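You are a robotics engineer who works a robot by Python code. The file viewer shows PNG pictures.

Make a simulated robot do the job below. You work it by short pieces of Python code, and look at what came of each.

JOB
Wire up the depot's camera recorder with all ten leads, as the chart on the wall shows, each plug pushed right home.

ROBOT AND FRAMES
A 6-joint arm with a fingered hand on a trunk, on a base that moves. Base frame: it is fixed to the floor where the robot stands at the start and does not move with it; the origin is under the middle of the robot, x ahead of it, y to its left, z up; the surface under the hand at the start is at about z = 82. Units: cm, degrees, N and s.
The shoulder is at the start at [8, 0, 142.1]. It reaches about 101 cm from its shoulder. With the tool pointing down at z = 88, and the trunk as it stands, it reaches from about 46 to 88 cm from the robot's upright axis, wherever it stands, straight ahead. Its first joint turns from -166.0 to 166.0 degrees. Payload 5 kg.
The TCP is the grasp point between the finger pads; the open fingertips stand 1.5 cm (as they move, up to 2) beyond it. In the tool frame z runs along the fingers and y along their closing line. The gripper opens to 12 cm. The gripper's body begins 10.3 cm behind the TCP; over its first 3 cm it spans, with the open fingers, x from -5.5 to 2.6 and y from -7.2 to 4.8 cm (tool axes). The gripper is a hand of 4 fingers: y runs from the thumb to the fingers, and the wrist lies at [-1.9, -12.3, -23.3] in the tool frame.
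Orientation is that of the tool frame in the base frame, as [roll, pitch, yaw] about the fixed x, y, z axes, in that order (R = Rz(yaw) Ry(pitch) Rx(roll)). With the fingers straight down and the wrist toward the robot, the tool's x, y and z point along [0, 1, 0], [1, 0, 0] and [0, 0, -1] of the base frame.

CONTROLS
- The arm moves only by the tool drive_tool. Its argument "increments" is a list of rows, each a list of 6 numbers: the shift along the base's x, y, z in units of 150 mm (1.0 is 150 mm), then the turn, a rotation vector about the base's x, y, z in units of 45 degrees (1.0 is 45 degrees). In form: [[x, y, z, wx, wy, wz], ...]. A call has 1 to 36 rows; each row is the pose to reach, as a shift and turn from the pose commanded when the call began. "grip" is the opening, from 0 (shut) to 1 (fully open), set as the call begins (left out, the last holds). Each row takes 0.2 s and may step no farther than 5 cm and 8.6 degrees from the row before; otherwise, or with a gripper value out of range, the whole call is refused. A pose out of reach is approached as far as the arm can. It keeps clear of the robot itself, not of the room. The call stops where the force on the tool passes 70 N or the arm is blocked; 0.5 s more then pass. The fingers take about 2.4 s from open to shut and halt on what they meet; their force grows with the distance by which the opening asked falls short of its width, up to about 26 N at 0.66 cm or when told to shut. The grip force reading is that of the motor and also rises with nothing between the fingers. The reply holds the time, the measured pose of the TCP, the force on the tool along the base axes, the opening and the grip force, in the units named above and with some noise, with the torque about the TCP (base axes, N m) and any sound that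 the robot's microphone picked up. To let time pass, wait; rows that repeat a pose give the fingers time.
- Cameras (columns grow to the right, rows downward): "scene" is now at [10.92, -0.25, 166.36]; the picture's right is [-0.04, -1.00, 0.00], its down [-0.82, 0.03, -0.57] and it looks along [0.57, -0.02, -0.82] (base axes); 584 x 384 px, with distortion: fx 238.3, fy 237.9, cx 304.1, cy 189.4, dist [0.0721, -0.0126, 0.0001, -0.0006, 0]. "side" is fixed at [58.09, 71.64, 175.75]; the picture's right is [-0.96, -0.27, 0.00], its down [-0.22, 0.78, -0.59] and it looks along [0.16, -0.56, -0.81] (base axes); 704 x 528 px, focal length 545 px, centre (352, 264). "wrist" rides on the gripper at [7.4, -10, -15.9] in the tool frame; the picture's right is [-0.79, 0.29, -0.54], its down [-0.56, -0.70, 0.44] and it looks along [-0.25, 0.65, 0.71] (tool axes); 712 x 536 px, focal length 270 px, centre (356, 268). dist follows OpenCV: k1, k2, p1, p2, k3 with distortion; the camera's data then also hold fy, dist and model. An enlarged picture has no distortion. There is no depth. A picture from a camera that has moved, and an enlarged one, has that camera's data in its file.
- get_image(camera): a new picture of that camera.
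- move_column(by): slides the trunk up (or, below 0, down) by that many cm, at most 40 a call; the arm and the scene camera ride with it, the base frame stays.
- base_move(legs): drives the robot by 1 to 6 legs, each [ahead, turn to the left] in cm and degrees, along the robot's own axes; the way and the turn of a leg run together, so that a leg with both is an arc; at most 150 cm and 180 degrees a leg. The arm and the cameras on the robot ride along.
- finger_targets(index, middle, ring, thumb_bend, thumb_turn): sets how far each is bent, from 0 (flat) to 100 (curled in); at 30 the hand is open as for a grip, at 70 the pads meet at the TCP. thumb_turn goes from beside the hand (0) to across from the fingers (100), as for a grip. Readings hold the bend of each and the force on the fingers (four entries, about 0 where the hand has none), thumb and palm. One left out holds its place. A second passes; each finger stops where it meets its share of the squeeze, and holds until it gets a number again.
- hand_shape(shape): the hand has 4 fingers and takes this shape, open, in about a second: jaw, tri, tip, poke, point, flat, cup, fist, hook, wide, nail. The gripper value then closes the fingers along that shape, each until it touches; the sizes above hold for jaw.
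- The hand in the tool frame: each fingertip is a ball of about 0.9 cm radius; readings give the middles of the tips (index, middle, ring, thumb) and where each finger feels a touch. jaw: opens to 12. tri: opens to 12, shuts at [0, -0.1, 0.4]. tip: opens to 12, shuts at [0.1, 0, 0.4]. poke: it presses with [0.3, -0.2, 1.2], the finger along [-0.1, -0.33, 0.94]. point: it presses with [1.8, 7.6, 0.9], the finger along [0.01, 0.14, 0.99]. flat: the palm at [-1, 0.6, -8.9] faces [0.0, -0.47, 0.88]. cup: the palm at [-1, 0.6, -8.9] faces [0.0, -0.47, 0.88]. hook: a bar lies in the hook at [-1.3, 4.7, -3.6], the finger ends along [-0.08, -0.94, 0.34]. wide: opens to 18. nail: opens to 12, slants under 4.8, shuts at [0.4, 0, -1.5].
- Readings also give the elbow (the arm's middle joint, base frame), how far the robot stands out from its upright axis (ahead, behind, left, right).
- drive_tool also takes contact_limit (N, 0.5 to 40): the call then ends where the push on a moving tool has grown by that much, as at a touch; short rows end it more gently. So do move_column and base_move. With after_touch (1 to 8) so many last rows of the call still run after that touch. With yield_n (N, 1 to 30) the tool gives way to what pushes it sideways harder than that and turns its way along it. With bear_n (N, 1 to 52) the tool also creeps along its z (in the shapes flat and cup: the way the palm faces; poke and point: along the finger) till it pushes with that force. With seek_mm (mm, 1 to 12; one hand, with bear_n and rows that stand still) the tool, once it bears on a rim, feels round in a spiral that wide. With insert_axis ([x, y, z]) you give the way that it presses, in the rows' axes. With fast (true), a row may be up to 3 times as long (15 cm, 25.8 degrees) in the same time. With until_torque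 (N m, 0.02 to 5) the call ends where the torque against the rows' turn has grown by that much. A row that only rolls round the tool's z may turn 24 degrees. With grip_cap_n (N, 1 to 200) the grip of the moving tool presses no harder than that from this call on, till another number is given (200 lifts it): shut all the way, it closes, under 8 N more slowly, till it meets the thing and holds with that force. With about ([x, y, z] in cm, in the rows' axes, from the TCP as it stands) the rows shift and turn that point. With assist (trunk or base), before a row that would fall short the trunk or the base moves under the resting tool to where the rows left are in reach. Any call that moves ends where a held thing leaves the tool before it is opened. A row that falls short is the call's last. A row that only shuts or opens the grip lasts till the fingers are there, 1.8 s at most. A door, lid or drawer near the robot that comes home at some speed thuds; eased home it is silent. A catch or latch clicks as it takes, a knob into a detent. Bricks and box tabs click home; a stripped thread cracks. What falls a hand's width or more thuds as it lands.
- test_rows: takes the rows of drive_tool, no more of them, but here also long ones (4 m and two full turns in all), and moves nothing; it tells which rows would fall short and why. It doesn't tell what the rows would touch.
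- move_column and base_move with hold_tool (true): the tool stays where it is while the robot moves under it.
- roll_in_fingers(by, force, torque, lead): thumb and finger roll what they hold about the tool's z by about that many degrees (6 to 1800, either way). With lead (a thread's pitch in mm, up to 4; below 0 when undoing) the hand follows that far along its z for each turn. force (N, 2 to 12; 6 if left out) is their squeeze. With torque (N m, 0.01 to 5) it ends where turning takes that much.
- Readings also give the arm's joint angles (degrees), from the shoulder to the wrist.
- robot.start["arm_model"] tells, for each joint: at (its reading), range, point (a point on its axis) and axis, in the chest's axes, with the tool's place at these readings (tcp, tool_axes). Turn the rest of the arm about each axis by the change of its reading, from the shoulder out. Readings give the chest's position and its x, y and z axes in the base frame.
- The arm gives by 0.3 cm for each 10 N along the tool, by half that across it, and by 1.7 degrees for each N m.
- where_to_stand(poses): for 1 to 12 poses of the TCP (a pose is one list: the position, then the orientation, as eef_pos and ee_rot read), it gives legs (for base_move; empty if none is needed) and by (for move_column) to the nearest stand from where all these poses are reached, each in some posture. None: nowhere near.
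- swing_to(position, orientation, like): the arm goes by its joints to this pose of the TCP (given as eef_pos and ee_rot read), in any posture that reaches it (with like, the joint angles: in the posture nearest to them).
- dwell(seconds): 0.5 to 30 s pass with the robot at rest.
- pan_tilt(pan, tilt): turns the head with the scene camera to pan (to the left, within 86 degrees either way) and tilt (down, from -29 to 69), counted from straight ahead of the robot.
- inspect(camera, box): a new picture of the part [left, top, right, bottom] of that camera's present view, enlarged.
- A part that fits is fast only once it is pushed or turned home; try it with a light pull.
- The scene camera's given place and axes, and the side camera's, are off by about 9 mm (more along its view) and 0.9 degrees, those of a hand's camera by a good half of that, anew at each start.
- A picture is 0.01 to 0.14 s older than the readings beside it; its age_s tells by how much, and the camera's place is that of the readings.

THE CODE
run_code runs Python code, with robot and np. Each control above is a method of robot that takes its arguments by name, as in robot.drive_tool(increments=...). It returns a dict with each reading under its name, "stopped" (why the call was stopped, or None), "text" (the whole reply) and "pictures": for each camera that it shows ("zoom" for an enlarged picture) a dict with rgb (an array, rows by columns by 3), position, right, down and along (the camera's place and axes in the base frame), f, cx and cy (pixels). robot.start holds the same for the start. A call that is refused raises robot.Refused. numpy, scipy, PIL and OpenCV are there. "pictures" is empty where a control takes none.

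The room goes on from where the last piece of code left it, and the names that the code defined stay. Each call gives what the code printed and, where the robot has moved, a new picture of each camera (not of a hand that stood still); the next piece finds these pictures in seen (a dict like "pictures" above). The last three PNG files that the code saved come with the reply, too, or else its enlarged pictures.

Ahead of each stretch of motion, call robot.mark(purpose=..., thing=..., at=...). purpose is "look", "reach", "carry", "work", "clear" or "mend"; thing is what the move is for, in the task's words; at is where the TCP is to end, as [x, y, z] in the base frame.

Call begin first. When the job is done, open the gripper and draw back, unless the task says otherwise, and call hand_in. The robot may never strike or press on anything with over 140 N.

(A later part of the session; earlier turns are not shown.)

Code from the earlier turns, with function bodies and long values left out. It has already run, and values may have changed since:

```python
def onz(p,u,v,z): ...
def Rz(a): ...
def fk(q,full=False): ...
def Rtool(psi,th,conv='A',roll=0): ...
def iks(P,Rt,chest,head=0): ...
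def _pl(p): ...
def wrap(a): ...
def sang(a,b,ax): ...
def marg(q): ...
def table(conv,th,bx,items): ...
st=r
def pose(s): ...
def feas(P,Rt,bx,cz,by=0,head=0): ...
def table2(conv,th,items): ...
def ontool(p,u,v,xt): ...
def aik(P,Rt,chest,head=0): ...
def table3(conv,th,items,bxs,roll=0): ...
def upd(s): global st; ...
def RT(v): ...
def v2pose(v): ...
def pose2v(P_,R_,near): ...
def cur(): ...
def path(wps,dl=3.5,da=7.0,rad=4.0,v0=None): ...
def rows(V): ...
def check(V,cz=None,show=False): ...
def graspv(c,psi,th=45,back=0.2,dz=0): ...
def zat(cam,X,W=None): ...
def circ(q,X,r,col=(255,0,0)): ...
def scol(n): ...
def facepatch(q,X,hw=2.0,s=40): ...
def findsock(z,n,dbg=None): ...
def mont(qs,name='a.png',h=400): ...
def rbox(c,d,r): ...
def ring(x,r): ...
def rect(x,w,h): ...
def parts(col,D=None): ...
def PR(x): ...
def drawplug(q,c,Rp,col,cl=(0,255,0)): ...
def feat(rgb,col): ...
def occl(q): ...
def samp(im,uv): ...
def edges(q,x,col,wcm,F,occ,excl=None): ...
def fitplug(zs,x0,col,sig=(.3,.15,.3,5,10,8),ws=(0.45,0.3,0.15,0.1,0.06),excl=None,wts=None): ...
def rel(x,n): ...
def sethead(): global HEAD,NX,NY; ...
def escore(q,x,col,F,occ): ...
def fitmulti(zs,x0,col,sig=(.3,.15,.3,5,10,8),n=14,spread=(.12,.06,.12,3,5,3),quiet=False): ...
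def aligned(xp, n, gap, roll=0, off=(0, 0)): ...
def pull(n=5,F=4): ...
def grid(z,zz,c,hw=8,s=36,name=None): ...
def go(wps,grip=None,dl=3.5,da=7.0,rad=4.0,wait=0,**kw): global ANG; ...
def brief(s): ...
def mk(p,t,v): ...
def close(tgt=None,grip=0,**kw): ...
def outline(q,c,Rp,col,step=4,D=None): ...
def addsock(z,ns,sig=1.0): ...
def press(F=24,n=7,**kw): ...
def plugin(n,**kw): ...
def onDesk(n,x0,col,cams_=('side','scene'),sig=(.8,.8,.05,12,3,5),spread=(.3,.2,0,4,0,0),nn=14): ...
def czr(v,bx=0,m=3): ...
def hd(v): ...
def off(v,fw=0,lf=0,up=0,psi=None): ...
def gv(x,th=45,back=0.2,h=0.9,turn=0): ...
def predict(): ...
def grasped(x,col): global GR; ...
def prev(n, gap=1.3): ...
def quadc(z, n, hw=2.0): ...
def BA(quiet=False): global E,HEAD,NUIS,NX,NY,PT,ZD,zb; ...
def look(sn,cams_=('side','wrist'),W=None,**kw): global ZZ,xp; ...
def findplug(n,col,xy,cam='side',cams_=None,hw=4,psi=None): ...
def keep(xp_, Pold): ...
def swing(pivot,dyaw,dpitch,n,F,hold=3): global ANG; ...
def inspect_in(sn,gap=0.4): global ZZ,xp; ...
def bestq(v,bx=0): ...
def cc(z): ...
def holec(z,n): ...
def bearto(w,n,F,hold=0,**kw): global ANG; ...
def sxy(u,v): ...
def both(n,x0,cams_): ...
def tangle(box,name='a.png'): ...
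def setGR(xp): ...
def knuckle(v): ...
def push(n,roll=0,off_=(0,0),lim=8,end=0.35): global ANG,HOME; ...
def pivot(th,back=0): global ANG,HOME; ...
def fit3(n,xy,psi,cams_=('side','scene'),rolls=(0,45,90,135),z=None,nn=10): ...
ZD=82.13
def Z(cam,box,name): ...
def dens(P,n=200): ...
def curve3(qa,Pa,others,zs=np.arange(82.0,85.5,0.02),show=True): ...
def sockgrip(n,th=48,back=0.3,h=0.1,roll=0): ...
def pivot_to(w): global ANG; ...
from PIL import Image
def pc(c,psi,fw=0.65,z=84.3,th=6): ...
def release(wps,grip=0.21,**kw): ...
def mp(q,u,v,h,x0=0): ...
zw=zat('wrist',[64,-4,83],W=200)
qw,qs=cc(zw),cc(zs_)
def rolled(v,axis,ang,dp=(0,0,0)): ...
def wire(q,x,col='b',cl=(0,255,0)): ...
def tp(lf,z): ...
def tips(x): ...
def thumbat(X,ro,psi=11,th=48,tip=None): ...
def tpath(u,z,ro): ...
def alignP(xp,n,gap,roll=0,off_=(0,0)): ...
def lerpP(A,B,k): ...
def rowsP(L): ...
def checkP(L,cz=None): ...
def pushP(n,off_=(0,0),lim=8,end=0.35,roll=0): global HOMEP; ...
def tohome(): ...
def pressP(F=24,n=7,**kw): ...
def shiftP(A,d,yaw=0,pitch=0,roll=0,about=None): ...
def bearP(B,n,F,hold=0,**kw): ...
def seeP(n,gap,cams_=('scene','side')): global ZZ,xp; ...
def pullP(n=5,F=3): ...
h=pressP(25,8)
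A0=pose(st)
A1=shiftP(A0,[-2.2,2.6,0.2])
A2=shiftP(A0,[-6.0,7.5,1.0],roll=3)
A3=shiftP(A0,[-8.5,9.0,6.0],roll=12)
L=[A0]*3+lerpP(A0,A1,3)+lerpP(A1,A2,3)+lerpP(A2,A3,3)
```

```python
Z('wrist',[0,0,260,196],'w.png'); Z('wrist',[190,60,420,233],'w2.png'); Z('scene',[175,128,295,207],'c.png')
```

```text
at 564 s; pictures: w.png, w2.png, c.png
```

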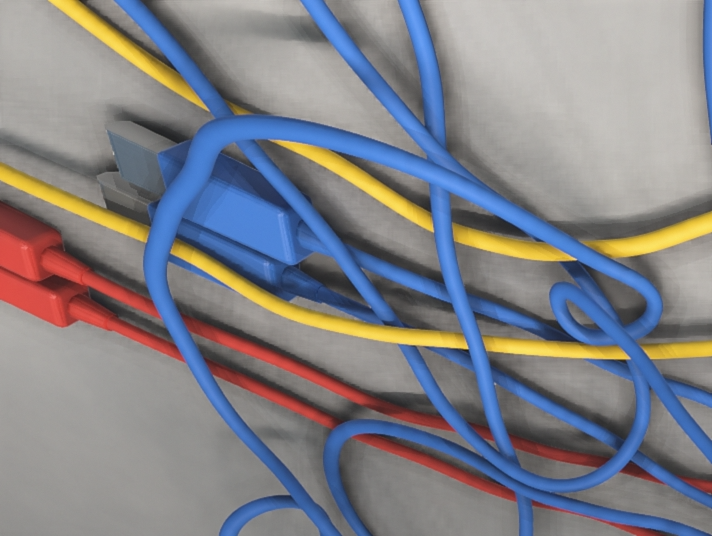

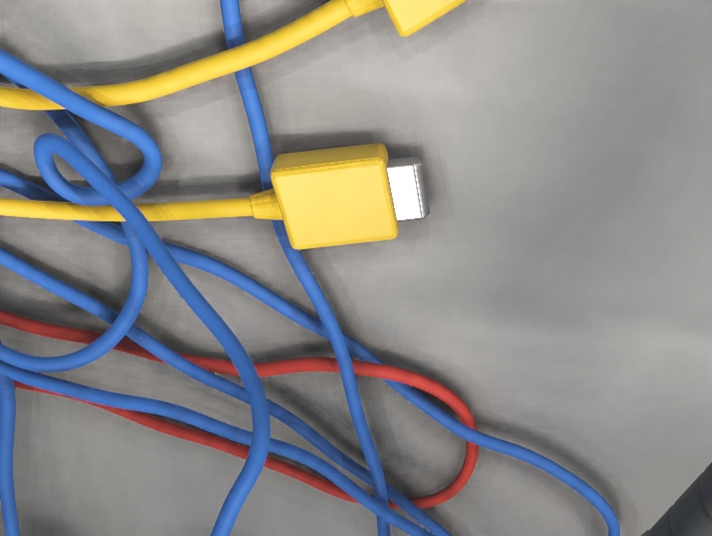

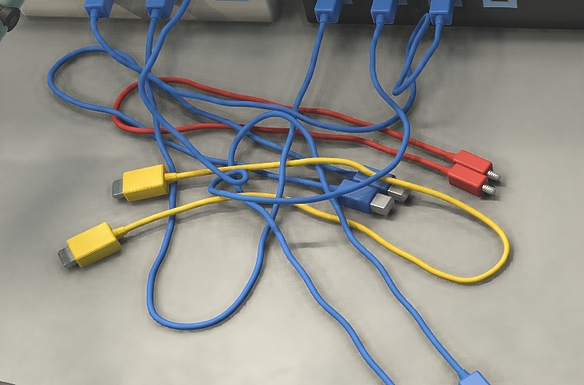

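```python
Z('side',[320,270,460,375],'s.png'); Z('side',[440,125,580,250],'s2.png'); Z('scene',[330,165,460,250],'c.png')
```

```text
at 564 s; pictures: s.png, s2.png, c.png
```

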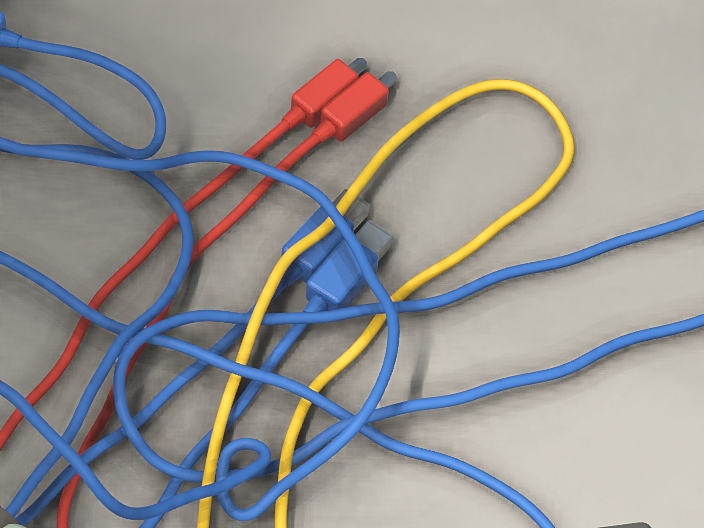

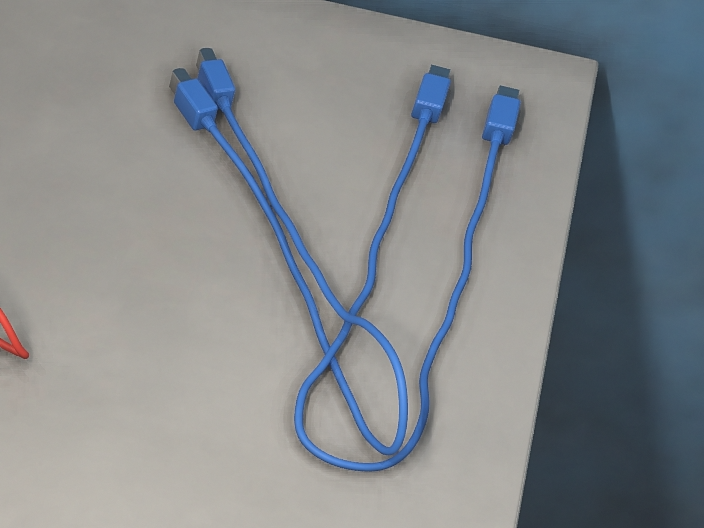

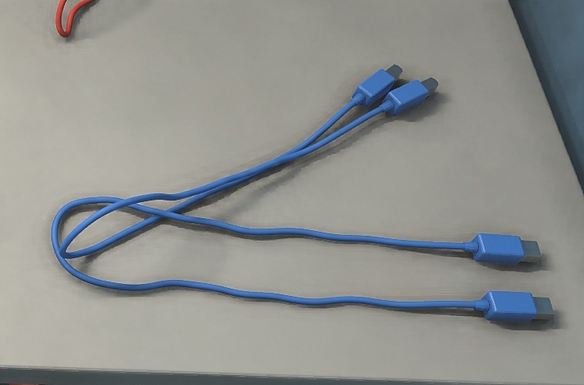

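```python
zs_=zat('side',[70,6,82.7],W=50); zc=zat('scene',[70,6,82.7],W=36); qs,qc=cc(zs_),cc(zc)
Image.fromarray(zs_['rgb']).save('/tmp/s.png'); Image.fromarray(zc['rgb']).save('/tmp/c.png')
```

```text
at 564 s; pictures: s.png, c.png
```

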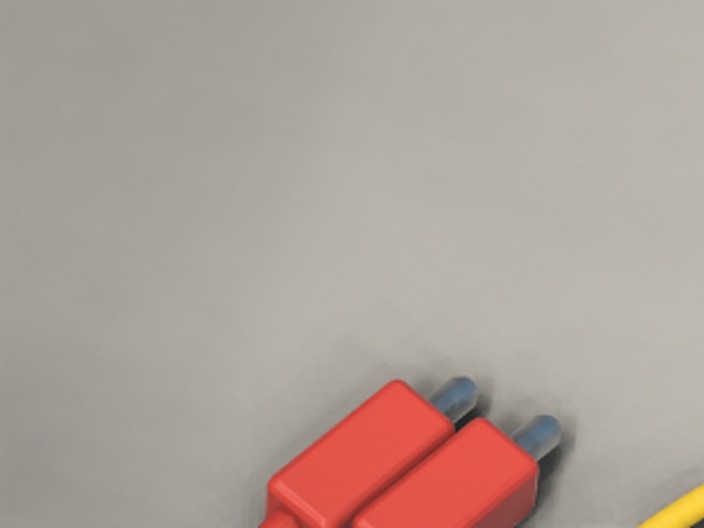

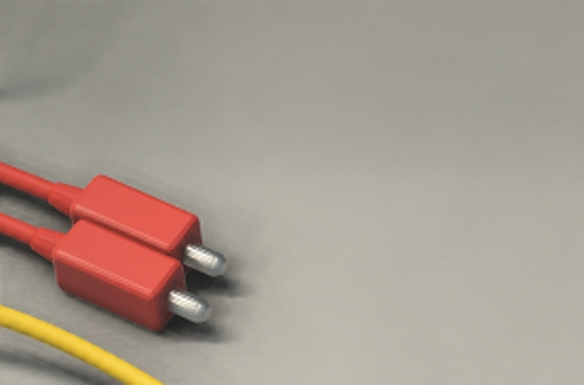

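```python
zt=ZD+1.2
N_s=[onz(qs,*p,zt) for p in [(397,380),(452,425),(326,530),(270,483)]]; N_c=[onz(qc,*p,zt) for p in [(200,216),(173,254),(73,212),(100,175)]]
S_s=[onz(qs,*p,zt) for p in [(482,418),(537,462)]]; S_c=[onz(qc,*p,zt) for p in [(182,262),(153,299),(54,257),(82,220)]]
for L in (N_s,N_c,S_s,S_c): print(np.round(L,2)[:,:2].tolist(),np.mean(L,0).round(2))
def hdg(L): d=(L[0]+L[1]-L[2]-L[3]); return np.degrees(np.arctan2(d[1],d[0]))
print(hdg(N_s),hdg(N_c),hdg(S_c))
print(czr(np.r_[69.5,10,83.05,-122,48,0]),czr(sockgrip('RP')),czr(sockgrip('A',roll=-45)),czr(sockgrip('A',roll=-30)),czr(sockgrip('A')))
```

```text
[[68.84, 8.3], [67.89, 8.85], [69.2, 11.12], [70.18, 10.55]] [69.03  9.71 83.33]
[[68.66, 8.1], [67.56, 8.66], [68.86, 10.92], [69.95, 10.38]] [68.76  9.52 83.33]
[[67.5, 8.61], [66.55, 9.14]] [67.02  8.88 83.33]
[[67.32, 8.45], [66.27, 9.04], [67.54, 11.27], [68.62, 10.71]] [67.44  9.87 83.33]
-120.41409771574824 -119.7190523032549 -119.86420358884217
(117, 134) (124, 150) (117, 146) (113, 142) (106, 123)
at 564 s; pictures: none, as the robot has not moved
```

```python
IX=np.array([0.13,1.85,0.48])
def indexat(X,psi,th=48,ro=0.,tip=None):
    v=np.r_[0.,0,0,psi,th,ro]; P_,R_=v2pose(v); v[:3]=np.array(X)-(P_+R_@(IX if tip is None else tip)); return v
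xN=np.r_[68.9,9.65,ZD+0.6,-120,0,0]
w=indexat(np.r_[xN[:2],ZD+1.2+0.9+1.2],-120.)
mk('reach','red lead, first plug',w)
upd(robot.move_column(by=9)); brief(st)
go([np.r_[70,24,104,-45,55,-35],np.r_[68,12,95,-110,48,-3],w],grip=0.17,rad=6,da=8)
zw=zat('wrist',xN[:3],W=150); zc=zat('scene',xN[:3],W=36); qw,qc=cc(zw),cc(zc)
for q in (qw,qc): wire(q,xN,'r'); wire(q,np.r_[67.6,10.0,ZD+0.6,-120,0,0],'r')
mont([qw,qc],h=480); print(st['fingertips'])
```

```text
t 566.1 v [ 75.42  39.3  105.44 -10.58  72.53 -75.31] F [-0.5, -0.1, 0.0] w 2.54 gf 0.1 cz 129.71 stop  []
rows 21 margin 8.2 elbow z 102 max dq 9.0 end [ -28.   43.   55.  -58. -105.   29.]
Traceback (most recent call last):
  File "code264", line 9, in <module>
    go([np.r_[70,24,104,-45,55,-35],np.r_[68,12,95,-110,48,-3],w],grip=0.17,rad=6,da=8)
    ~~^^^^^^^^^^^^^^^^^^^^^^^^^^^^^^^^^^^^^^^^^^^^^^^^^^^^^^^^^^^^^^^^^^^^^^^^^^^^^^^^^
  File "code34", line 9, in go
    s=upd(robot.drive_tool(increments=rows(V[i:i+36]),**kw)); ANG=V[i:i+36][-1][3:].copy(); brief(s)
          ~~~~~~~~~~~~~~~~^^^^^^^^^^^^^^^^^^^^^^^^^^^^^^^^^
Refused: row 3 steps farther than a row can; nothing moved
at 566 s; pictures: scene, wrist, side
```

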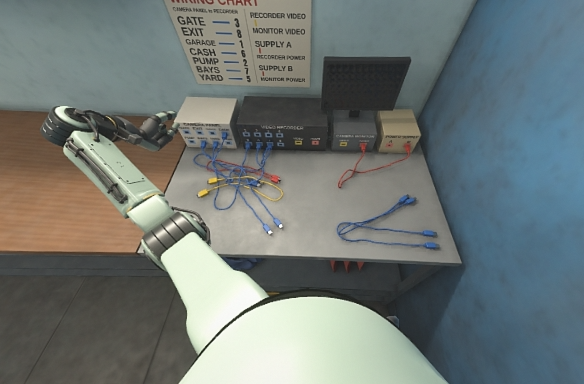

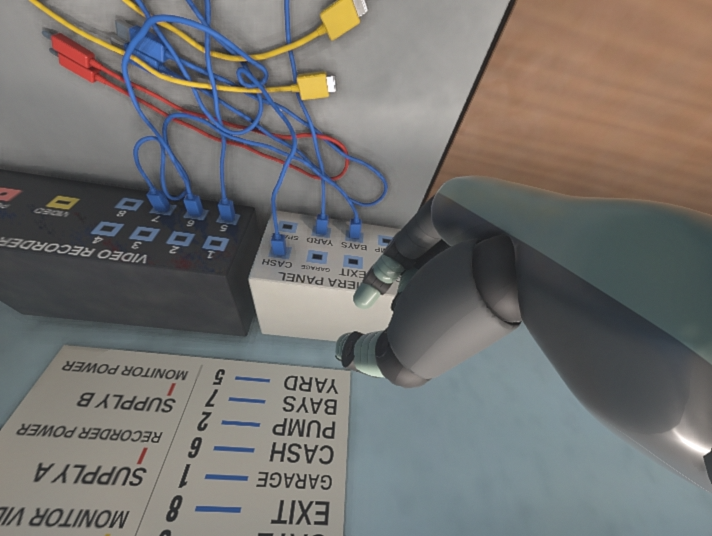

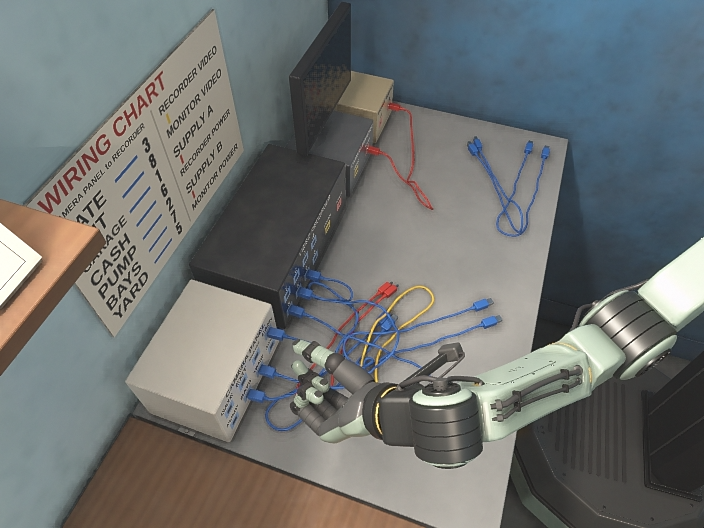

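```python
go([np.r_[70,24,103,-50,55,-35],np.r_[68,12,94,-110,48,-3],w],grip=0.17,rad=6,da=6.2)
zw=zat('wrist',xN[:3],W=150); zc=zat('scene',xN[:3],W=36); qw,qc=cc(zw),cc(zc)
for q in (qw,qc): wire(q,xN,'r'); wire(q,np.r_[67.6,10.0,ZD+0.6,-120,0,0],'r')
mont([qw,qc],h=480); print(st['fingertips'])
```

```text
rows 25 margin 8.7 elbow z 102 max dq 8.0 end [ -28.   43.   55.  -58. -105.   29.]
t 571.5 v [  67.21   10.55   85.52 -120.2    48.     -0.  ] F [-0.6, -1.2, 0.3] w 1.86 gf 0.0 cz 129.71 stop  []
[[0.09, 1.97, 0.47], [-1.15, -0.48, -5.46], [-3.26, -0.91, -6.48], [-0.07, -1.96, 0.39]]
at 572 s; pictures: scene, wrist, side, a.png
```

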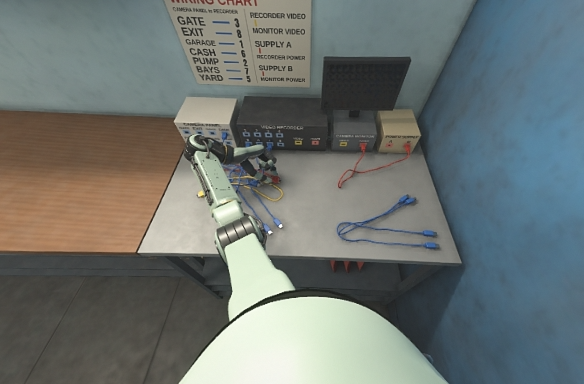

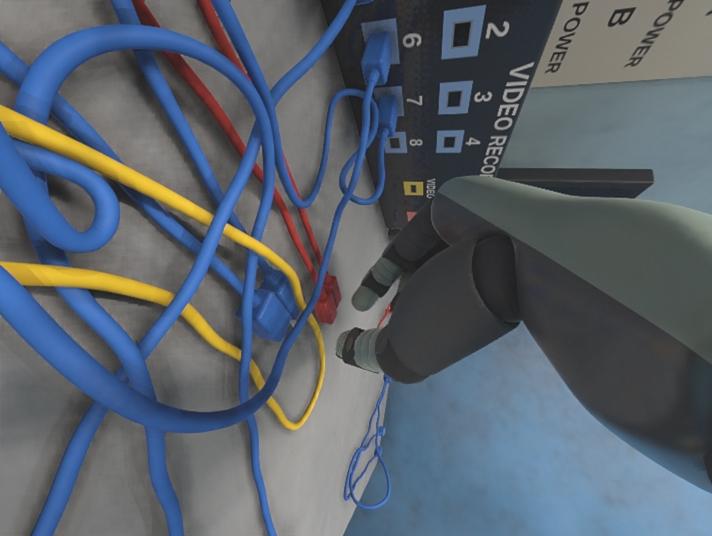

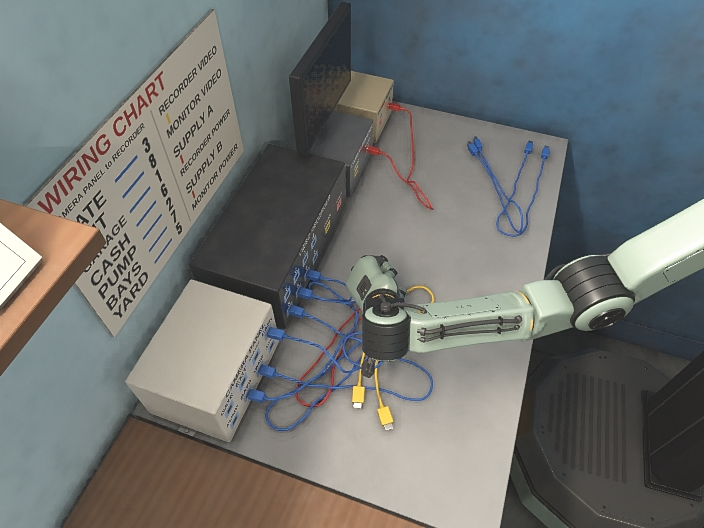

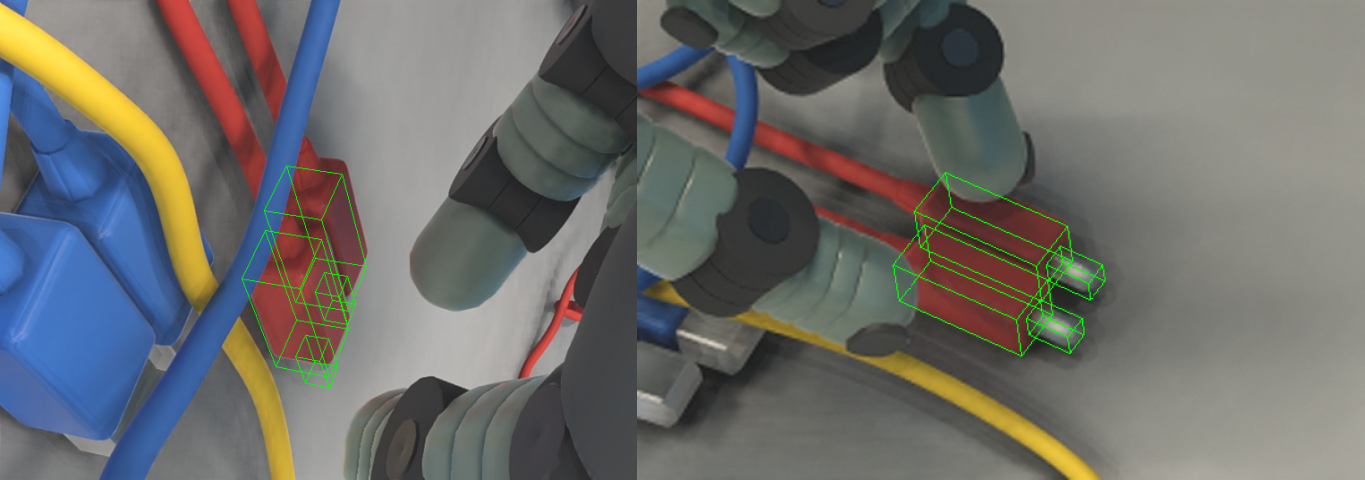

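```python
v=cur(); go([v+[0.05,0,-1.42,0,0,0]],dl=0.6,contact_limit=1.8); print(st['finger forces'])
v=cur(); V=np.linspace(v,off(v,fw=0.9,lf=2.6),7)[1:]
upd(robot.drive_tool(increments=rows(V),bear_n=2.2,insert_axis=[0,0,-1])); brief(st); print(st['finger forces'])
P_,R_=pose(st); ti=P_+R_@np.array(st['fingertips'][0]); print(ti)
zw=zat('wrist',[70.5,8,82.8],W=150); zc=zat('scene',[70,8.5,82.8],W=40); qw,qc=cc(zw),cc(zc); mont([qw,qc],h=480)
```

```text
rows 5 margin 10.1 elbow z 102 max dq 1.0 end [ -28.   43.   52.  -58. -104.   31.]
t 573.2 v [  67.3    10.65   84.39 -120.1    48.      0.  ] F [-0.5, 0.4, 1.1] w 1.86 gf 0.1 cz 129.71 stop stopped in row 5: the force on the tool changed by as much as was asked; the commanded pose now lies on the ro []
[0.9, 0.0, 0.1, 0.1, 0.1, 0.0]
t 574.8 v [  69.16    8.7    84.14 -120.07   48.     -0.07] F [-0.1, 0.4, 0.5] w 1.93 gf 0.1 cz 129.71 stop  []
[0.0, 0.1, 0.1, 0.0, 0.5, 0.1]
[70.899  7.8   84.031]
at 575 s; pictures: scene, wrist, side, a.png
```

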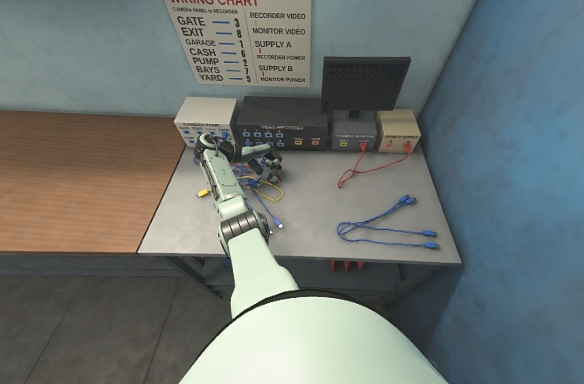

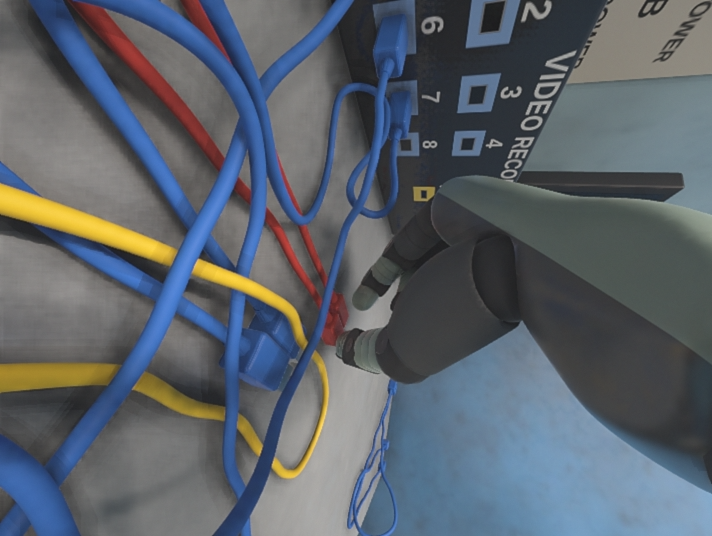

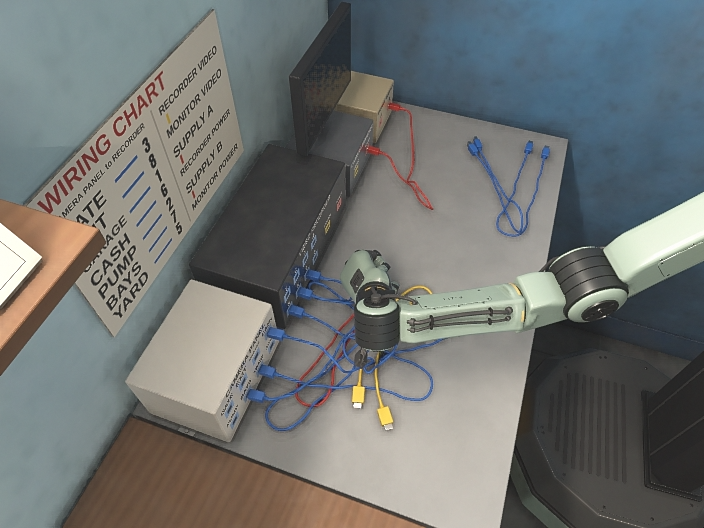

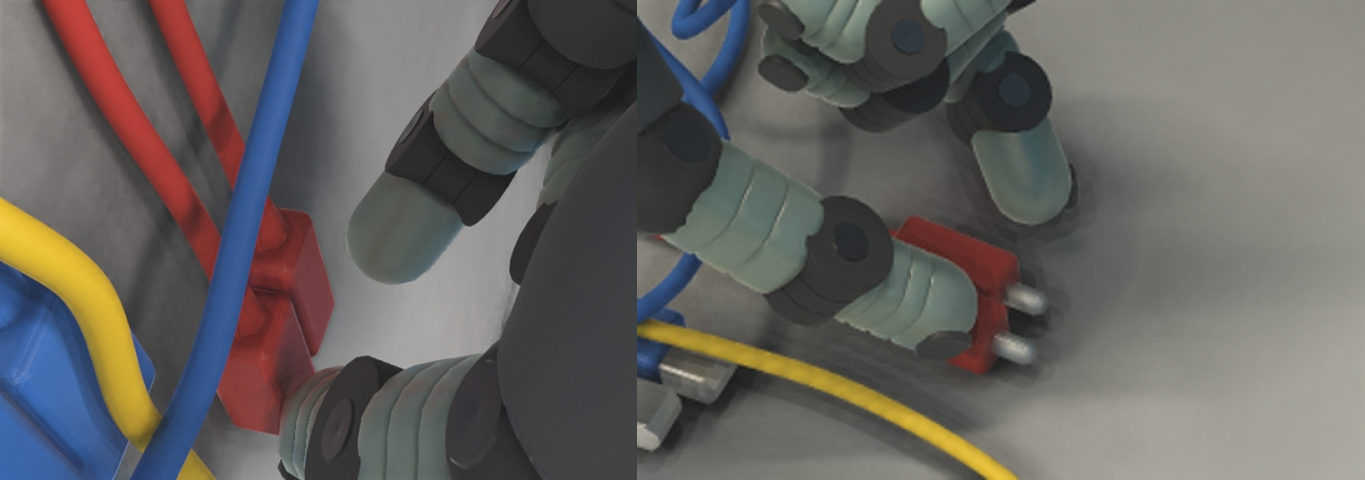

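```python
v=cur(); v1=v+[0,0,-0.2,0,0,0]; V=np.vstack([[v1]*2,np.linspace(v1,off(v1,fw=4.6,lf=-0.7),9)[1:]])
upd(robot.drive_tool(increments=rows(V),bear_n=4,insert_axis=[0,0,-1])); brief(st); print(st['finger forces'])
P_,R_=pose(st); ti=P_+R_@np.array(st['fingertips'][3]); print(ti)
zw=zat('wrist',[66,7,82.8],W=150); zc=zat('scene',[66.5,7,82.8],W=40); qw,qc=cc(zw),cc(zc); mont([qw,qc],h=480)
```

```text
t 577.3 v [  66.23    5.04   83.37 -120.07   47.9    -0.07] F [-0.4, -0.6, -0.2] w 1.87 gf 0.0 cz 129.71 stop  []
[0.0, 0.0, 0.1, 0.0, 0.1, 0.0]
[64.505  5.981 83.513]
at 577 s; pictures: scene, wrist, side, a.png
```

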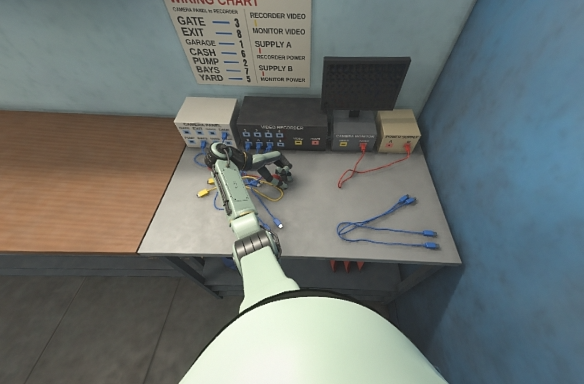

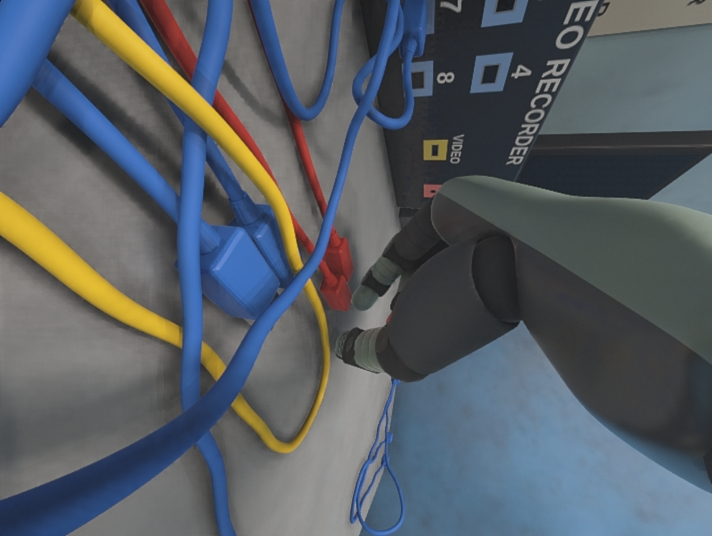

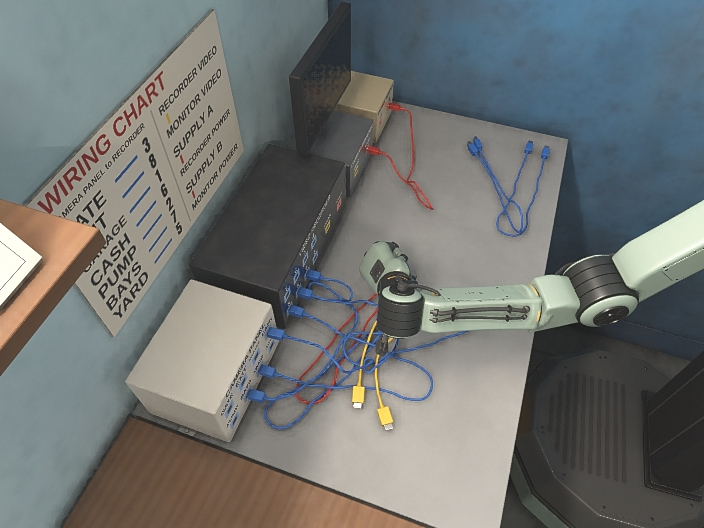

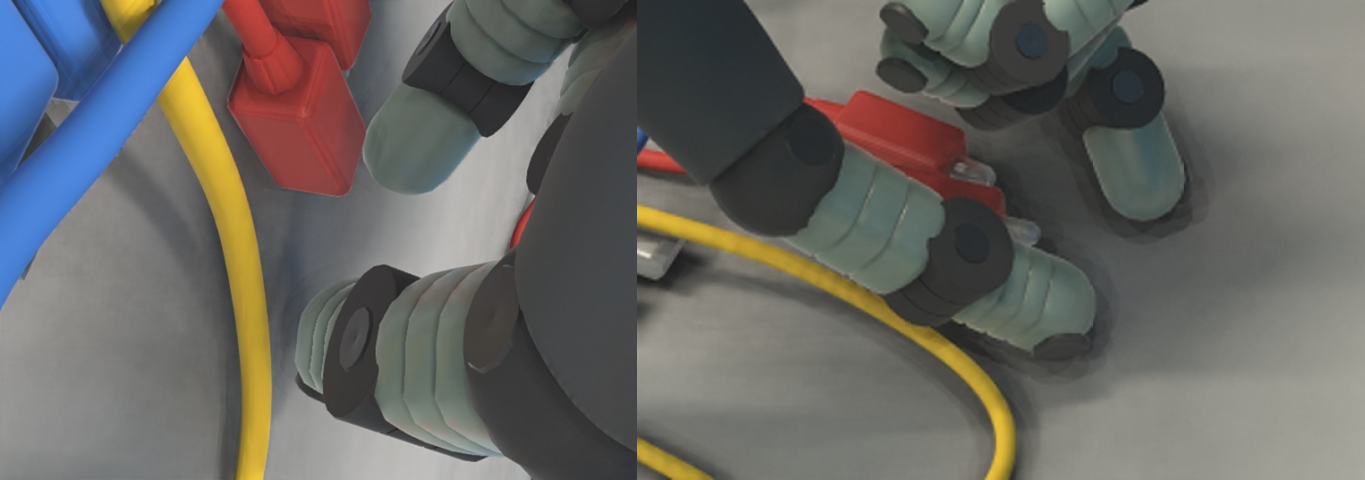

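```python
TH=np.array([-0.07,-1.96,0.39])
cS=np.array([67.6,10.0])+1.2*Rz(-122)[:2,0]
w=thumbat(np.r_[cS-0.7*Rz(-120)[:2,0],ZD+1.2+0.9+0.9],0.,psi=-120.)
v=cur(); go([v+[0,0,1.9,0,0,0],w],dl=2,rad=1)
zw=zat('wrist',[67.5,9,82.8],W=150); zc=zat('scene',[67.5,9,82.8],W=36); qw,qc=cc(zw),cc(zc)
for q in (qw,qc): wire(q,xN,'r'); wire(q,np.r_[cS,ZD+0.6,-120,0,0],'r')
mont([qw,qc],h=480)
```

```text
rows 6 margin 11.2 elbow z 99 max dq 5.0 end [ -26.   44.   51.  -58. -102.   30.]
t 579.0 v [  68.92    8.7    85.15 -120.15   48.     -0.13] F [-0.2, 0.0, -0.1] w 1.87 gf 0.1 cz 129.71 stop  []
at 579 s; pictures: scene, wrist, side, a.png
```

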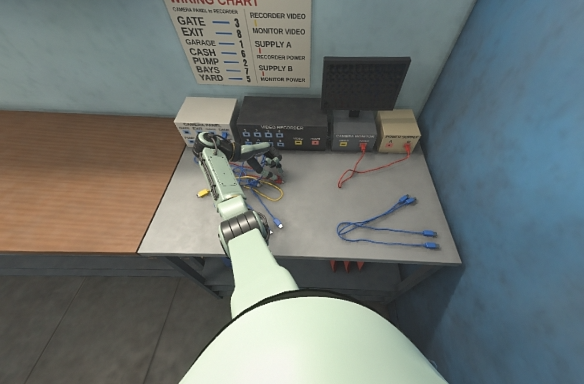

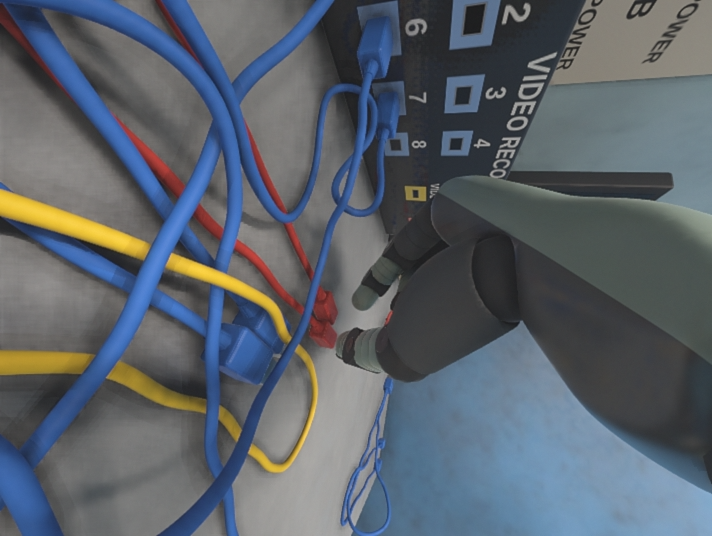

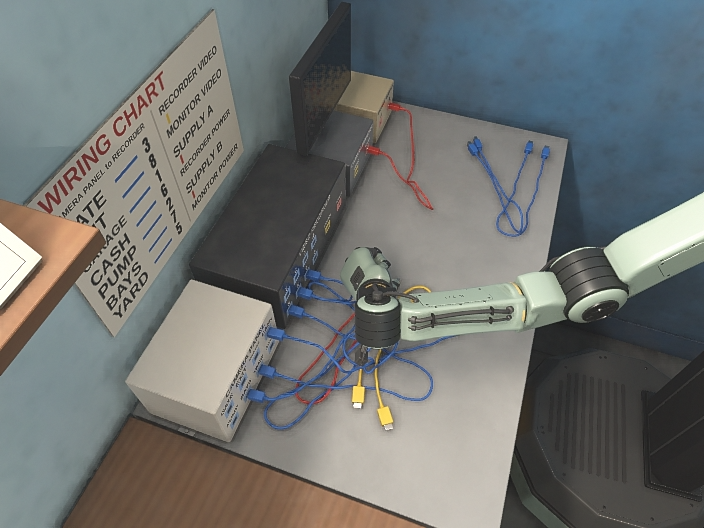

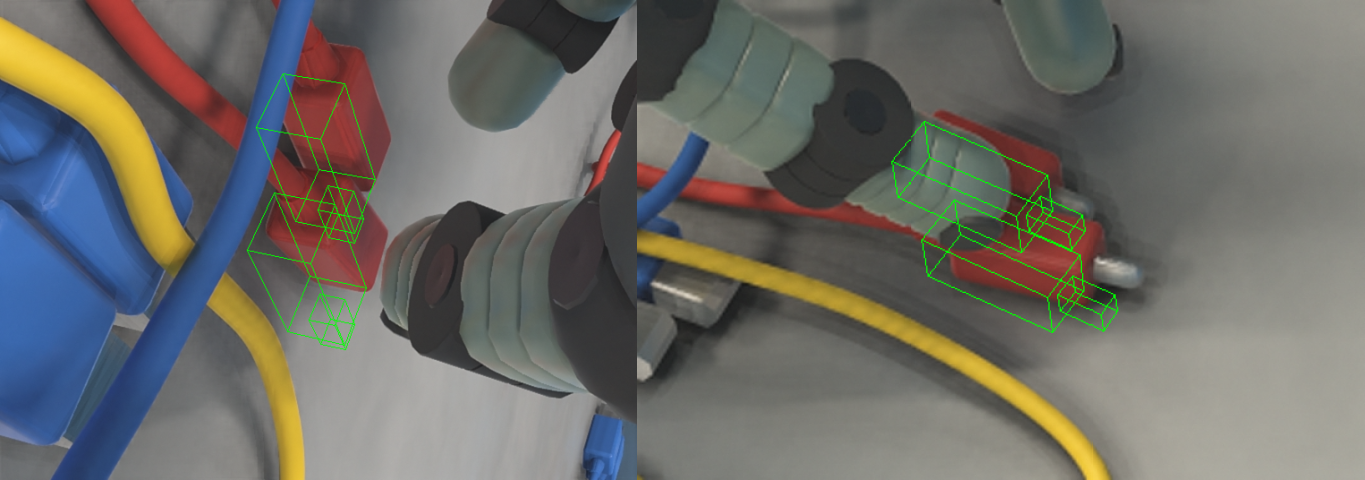

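```python
zs2=[zat('scene',[67.8,8.8,82.8],W=36),zat('wrist',[67.8,8.8,82.8])]
xS,o1=fitmulti(zs2,np.r_[67.75,8.3,ZD+0.6,-108,0,0],'r',sig=(.3,.3,.03,6,2,3),spread=(.15,.15,0,4,0,0),n=14)
xN,o2=fitmulti(zs2,np.r_[69.45,9.4,ZD+0.6,-119,0,0],'r',sig=(.3,.3,.03,6,2,3),spread=(.15,.15,0,4,0,0),n=14)
mont(o1+o2,h=400); tips(xS)
```

```text
plug [  67.29    8.54   82.75 -108.14    1.36   -3.87] sd [0.01 0.01 0.01 0.62 0.75 3.19] [93, 17] scores [90, 90, 58, 58, 57]
plug [  69.56    9.45   82.82 -120.88   -0.26    2.14] sd [0.01 0.02 0.01 0.69 0.73 2.57] [19, 62] scores [50, 50, -1, -3, -4]
index [-0.34  3.44  2.29] thumb [-1.02 -0.42  2.54] [0.0, 0.0, 0.0, 0.0, 0.1, 0.0]
at 579 s; pictures: a.png
```

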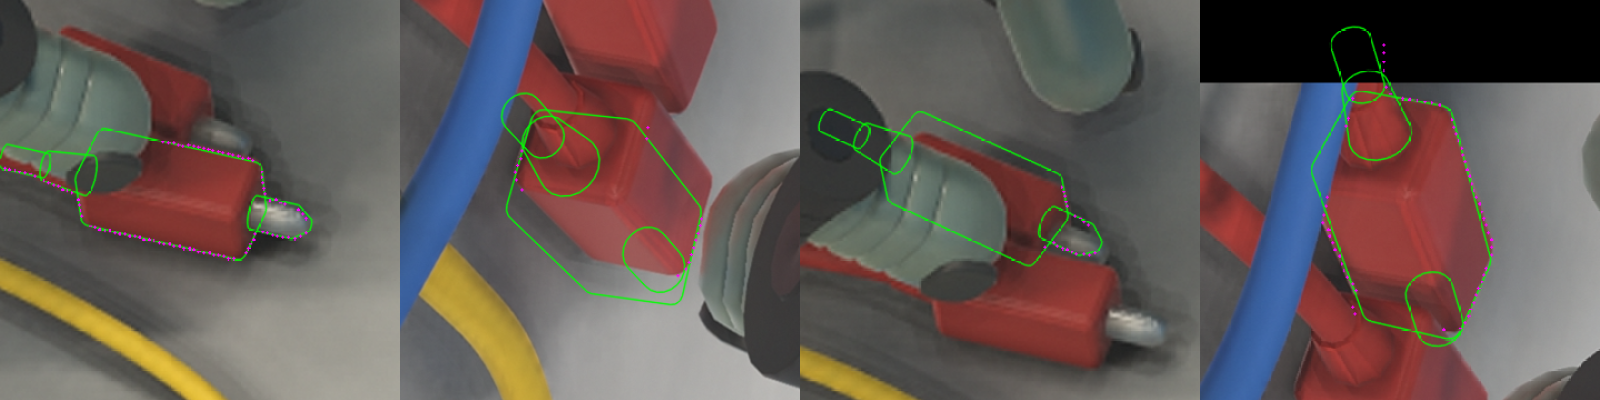

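```python
w=thumbat(np.r_[67.8,9.0,ZD+1.2+0.9-0.35],0.,psi=-120.)
go([w+[0,0,0.8,0,0,0],w],dl=0.6,rad=0.3,contact_limit=3.5); print(st['finger forces'])
v=cur(); v1=v+[0,0,-0.12,0,0,0]; V=np.vstack([[v1]*1,np.linspace(v1,off(v1,fw=3.4,psi=-132),8)[1:]])
upd(robot.drive_tool(increments=rows(V),bear_n=6,insert_axis=[0,0,-1])); brief(st); print(st['finger forces'])
P_,R_=pose(st); ti=P_+R_@np.array(st['fingertips'][3]); print(ti)
zw=zat('wrist',[66,7,82.8],W=150); zc=zat('scene',[66.5,7,82.8],W=40); qw,qc=cc(zw),cc(zc); mont([qw,qc],h=480)
```

```text
rows 6 margin 13.0 elbow z 103 max dq 1.0 end [ -26.   45.   48.  -58. -100.   32.]
t 580.6 v [  69.6     7.99   84.16 -119.95   48.1    -0.13] F [-0.3, 0.0, 1.8] w 2.09 gf 0.1 cz 129.78 stop stopped in row 6: the force on the tool changed by as much as was asked; the commanded pose now lies on the ro []
[0.0, 0.1, 0.0, 0.0, 1.8, 0.0]
t 582.7 v [  67.29    5.38   83.83 -119.85   47.9    -0.13] F [-0.8, -0.4, 0.4] w 1.88 gf 0.0 cz 129.78 stop  []
[0.0, 0.0, 0.0, 0.1, 0.0, 0.1]
[65.491  6.513 83.884]
at 583 s; pictures: scene, wrist, side, a.png
```

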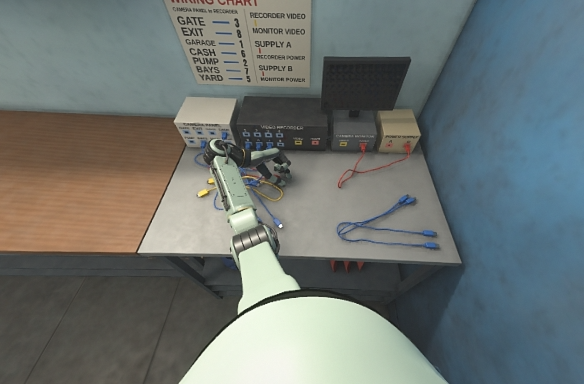

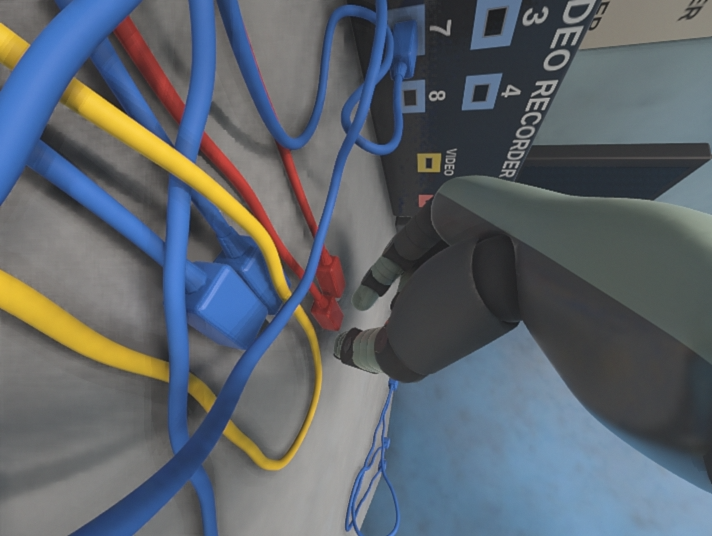

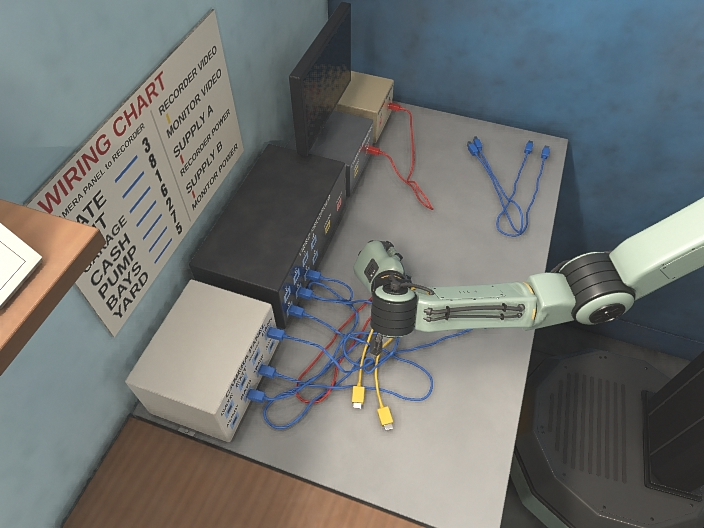

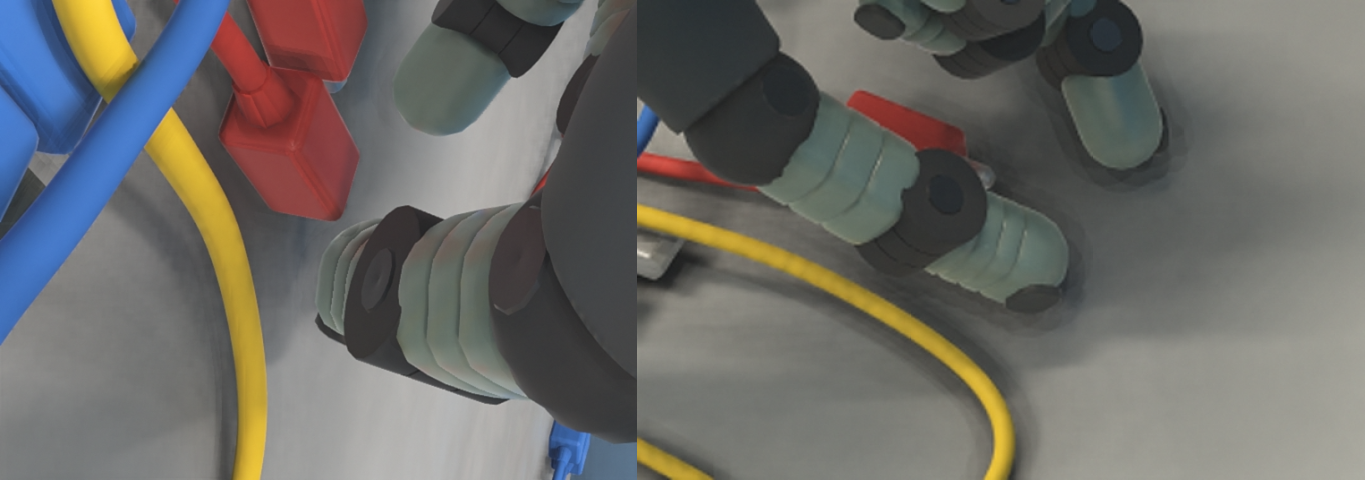

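```python
xS0=np.r_[67.45,8.25,ZD+0.6,-111,0,0]
g=gv(xS0,32,-1.15,0.93)
v=cur(); mk('reach','red lead, first plug',g)
go([v+[0,0.3,1.2,0,-3,0],g+[0,0,2.0,0,0,0]],dl=2,rad=0.8)
zs2=[zat('wrist',xS0[:3]),zat('scene',xS0[:3],W=36)]
xS,o1=fitmulti(zs2[:1],xS0,'r',sig=(.3,.3,.02,6,1,2),spread=(.15,.15,0,4,0,0),n=14)
xS2,o2=fitmulti(zs2[1:],xS0,'r',sig=(.3,.3,.02,6,1,2),spread=(.15,.15,0,4,0,0),n=14)
mont(o1+o2,h=400); tips(xS)
```

```text
rows 5 margin 12.4 elbow z 96 max dq 7.0 end [-23.  29.  85. -47. -98.  19.]
t 584.0 v [  66.99    7.14   85.25 -110.98   32.1     0.51] F [0.0, -0.3, 1.1] w 1.85 gf 0.2 cz 129.68 stop  []
plug [  67.23    9.15   83.19 -106.66   -2.16   -1.09] sd [0.04 0.12 0.09 0.77 0.96 1.67] [97] scores [-177, -182, -182, -182, -183]
plug [  67.26    8.54   82.73 -115.76   -0.06    0.07] sd [0.08 0.03 0.02 2.36 1.   2.  ] [15] scores [16, 16, 16, 16, 16]
index [2.03 2.31 2.01] thumb [ 1.84 -1.59  2.15] [0.1, 0.0, 0.0, 0.0, 0.1, 0.1]
at 584 s; pictures: scene, wrist, side, a.png
```

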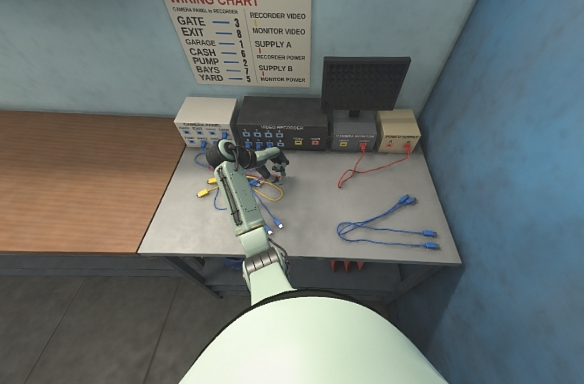

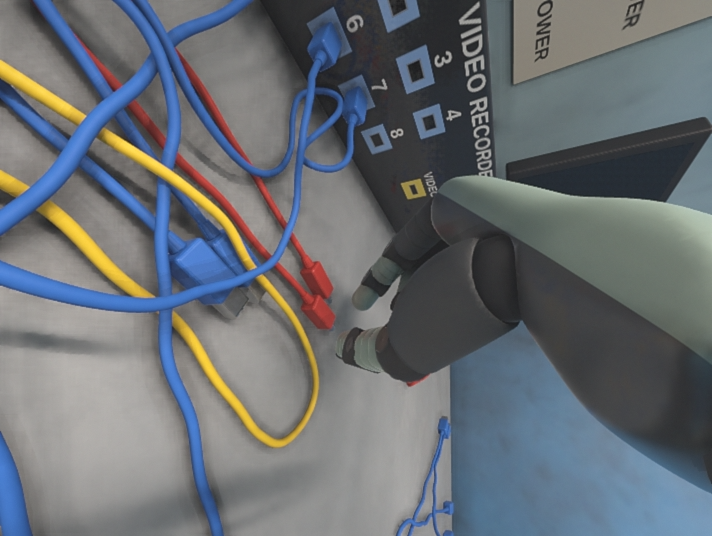

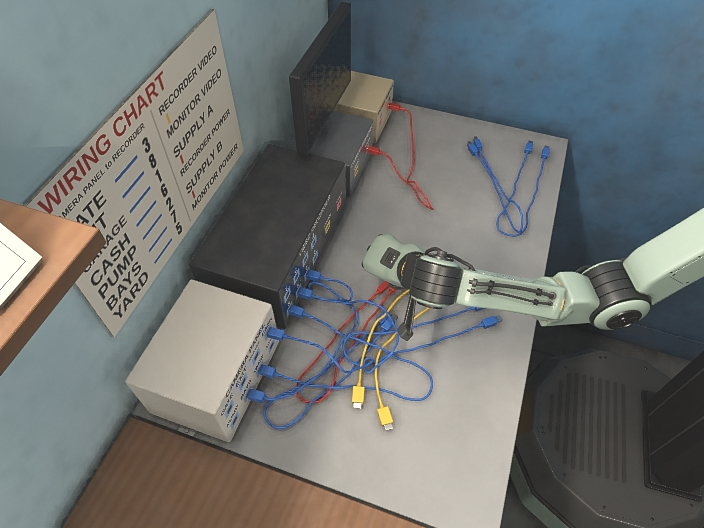

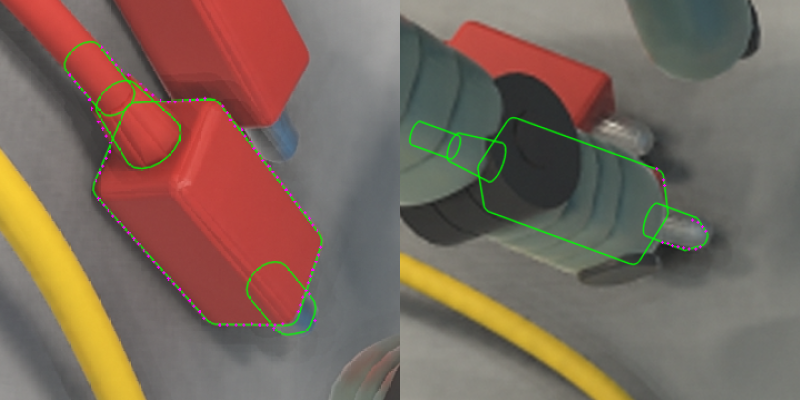

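```python
xS=np.r_[67.3,8.5,ZD+0.6,-109,0,0]; g=gv(xS,32,-1.05,0.93)
go([g],dl=1.2,contact_limit=3); close(); 
w=np.r_[69.0,0.5,83.2,-70,32,0]
mk('carry','red lead, first plug, clear of its twin',w)
go([off(g,fw=3.0,up=0.6),w+[0,0,0.4,0,0,0],w],dl=2.0,rad=1.5)
c0=off(cur(),fw=-1.05)[:3]; c0[2]=82.85
zs2=[zat('wrist',c0),zat('side',c0),zat('scene',c0,W=36)]
xS,o1=fitmulti(zs2,np.r_[c0,-70,0,0],'r',sig=(.4,.3,.2,8,8,8),spread=(.2,.15,0.1,4,4,4),n=14); mont(o1,h=400); tips(xS)
```

```text
rows 4 margin 17.1 elbow z 95 max dq 1.0 end [-23.  28.  84. -46. -96.  20.]
t 585.7 v [  66.96    7.62   83.26 -109.45   32.1     0.08] F [0.5, 0.3, -0.1] w 1.84 gf 0.1 cz 129.68 stop stopped in row 4: the force on the tool changed by as much as was asked; the commanded pose now lies on the ro []
t 587.0 v [  66.87    7.51   83.36 -109.69   32.2     0.17] F [-0.4, -1.5, 4.1] w 0.73 gf 17.3 cz 129.72 stop  ['mean force: [0.06, -0.48, 2.03]']
[18.9, 0.1, 0.0, 0.0, 14.6, 0.0] [0.39, 1.21, 0.48] [-0.05, -1.21, 0.32]
rows 9 margin 18.9 elbow z 91 max dq 8.0 end [ -8.  15. 103. -18. -74. -25.]
t 589.4 v [ 69.18   0.53  83.26 -69.51  31.9   -0.34] F [-0.1, 0.7, 2.0] w 0.84 gf 19.7 cz 129.72 stop  []
plug [ 68.54   1.81  82.96 -71.63   1.69  -2.77] sd [0.02 0.02 0.02 0.7  0.88 1.34] [77, 39, 13] scores [124, 124, 124, 124, 124]
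index [1.31 1.49 0.24] thumb [ 1.32 -1.07  0.42] [17.1, 0.1, 0.1, 0.0, 13.9, 0.1]
at 590 s; pictures: scene, wrist, side, a.png
```

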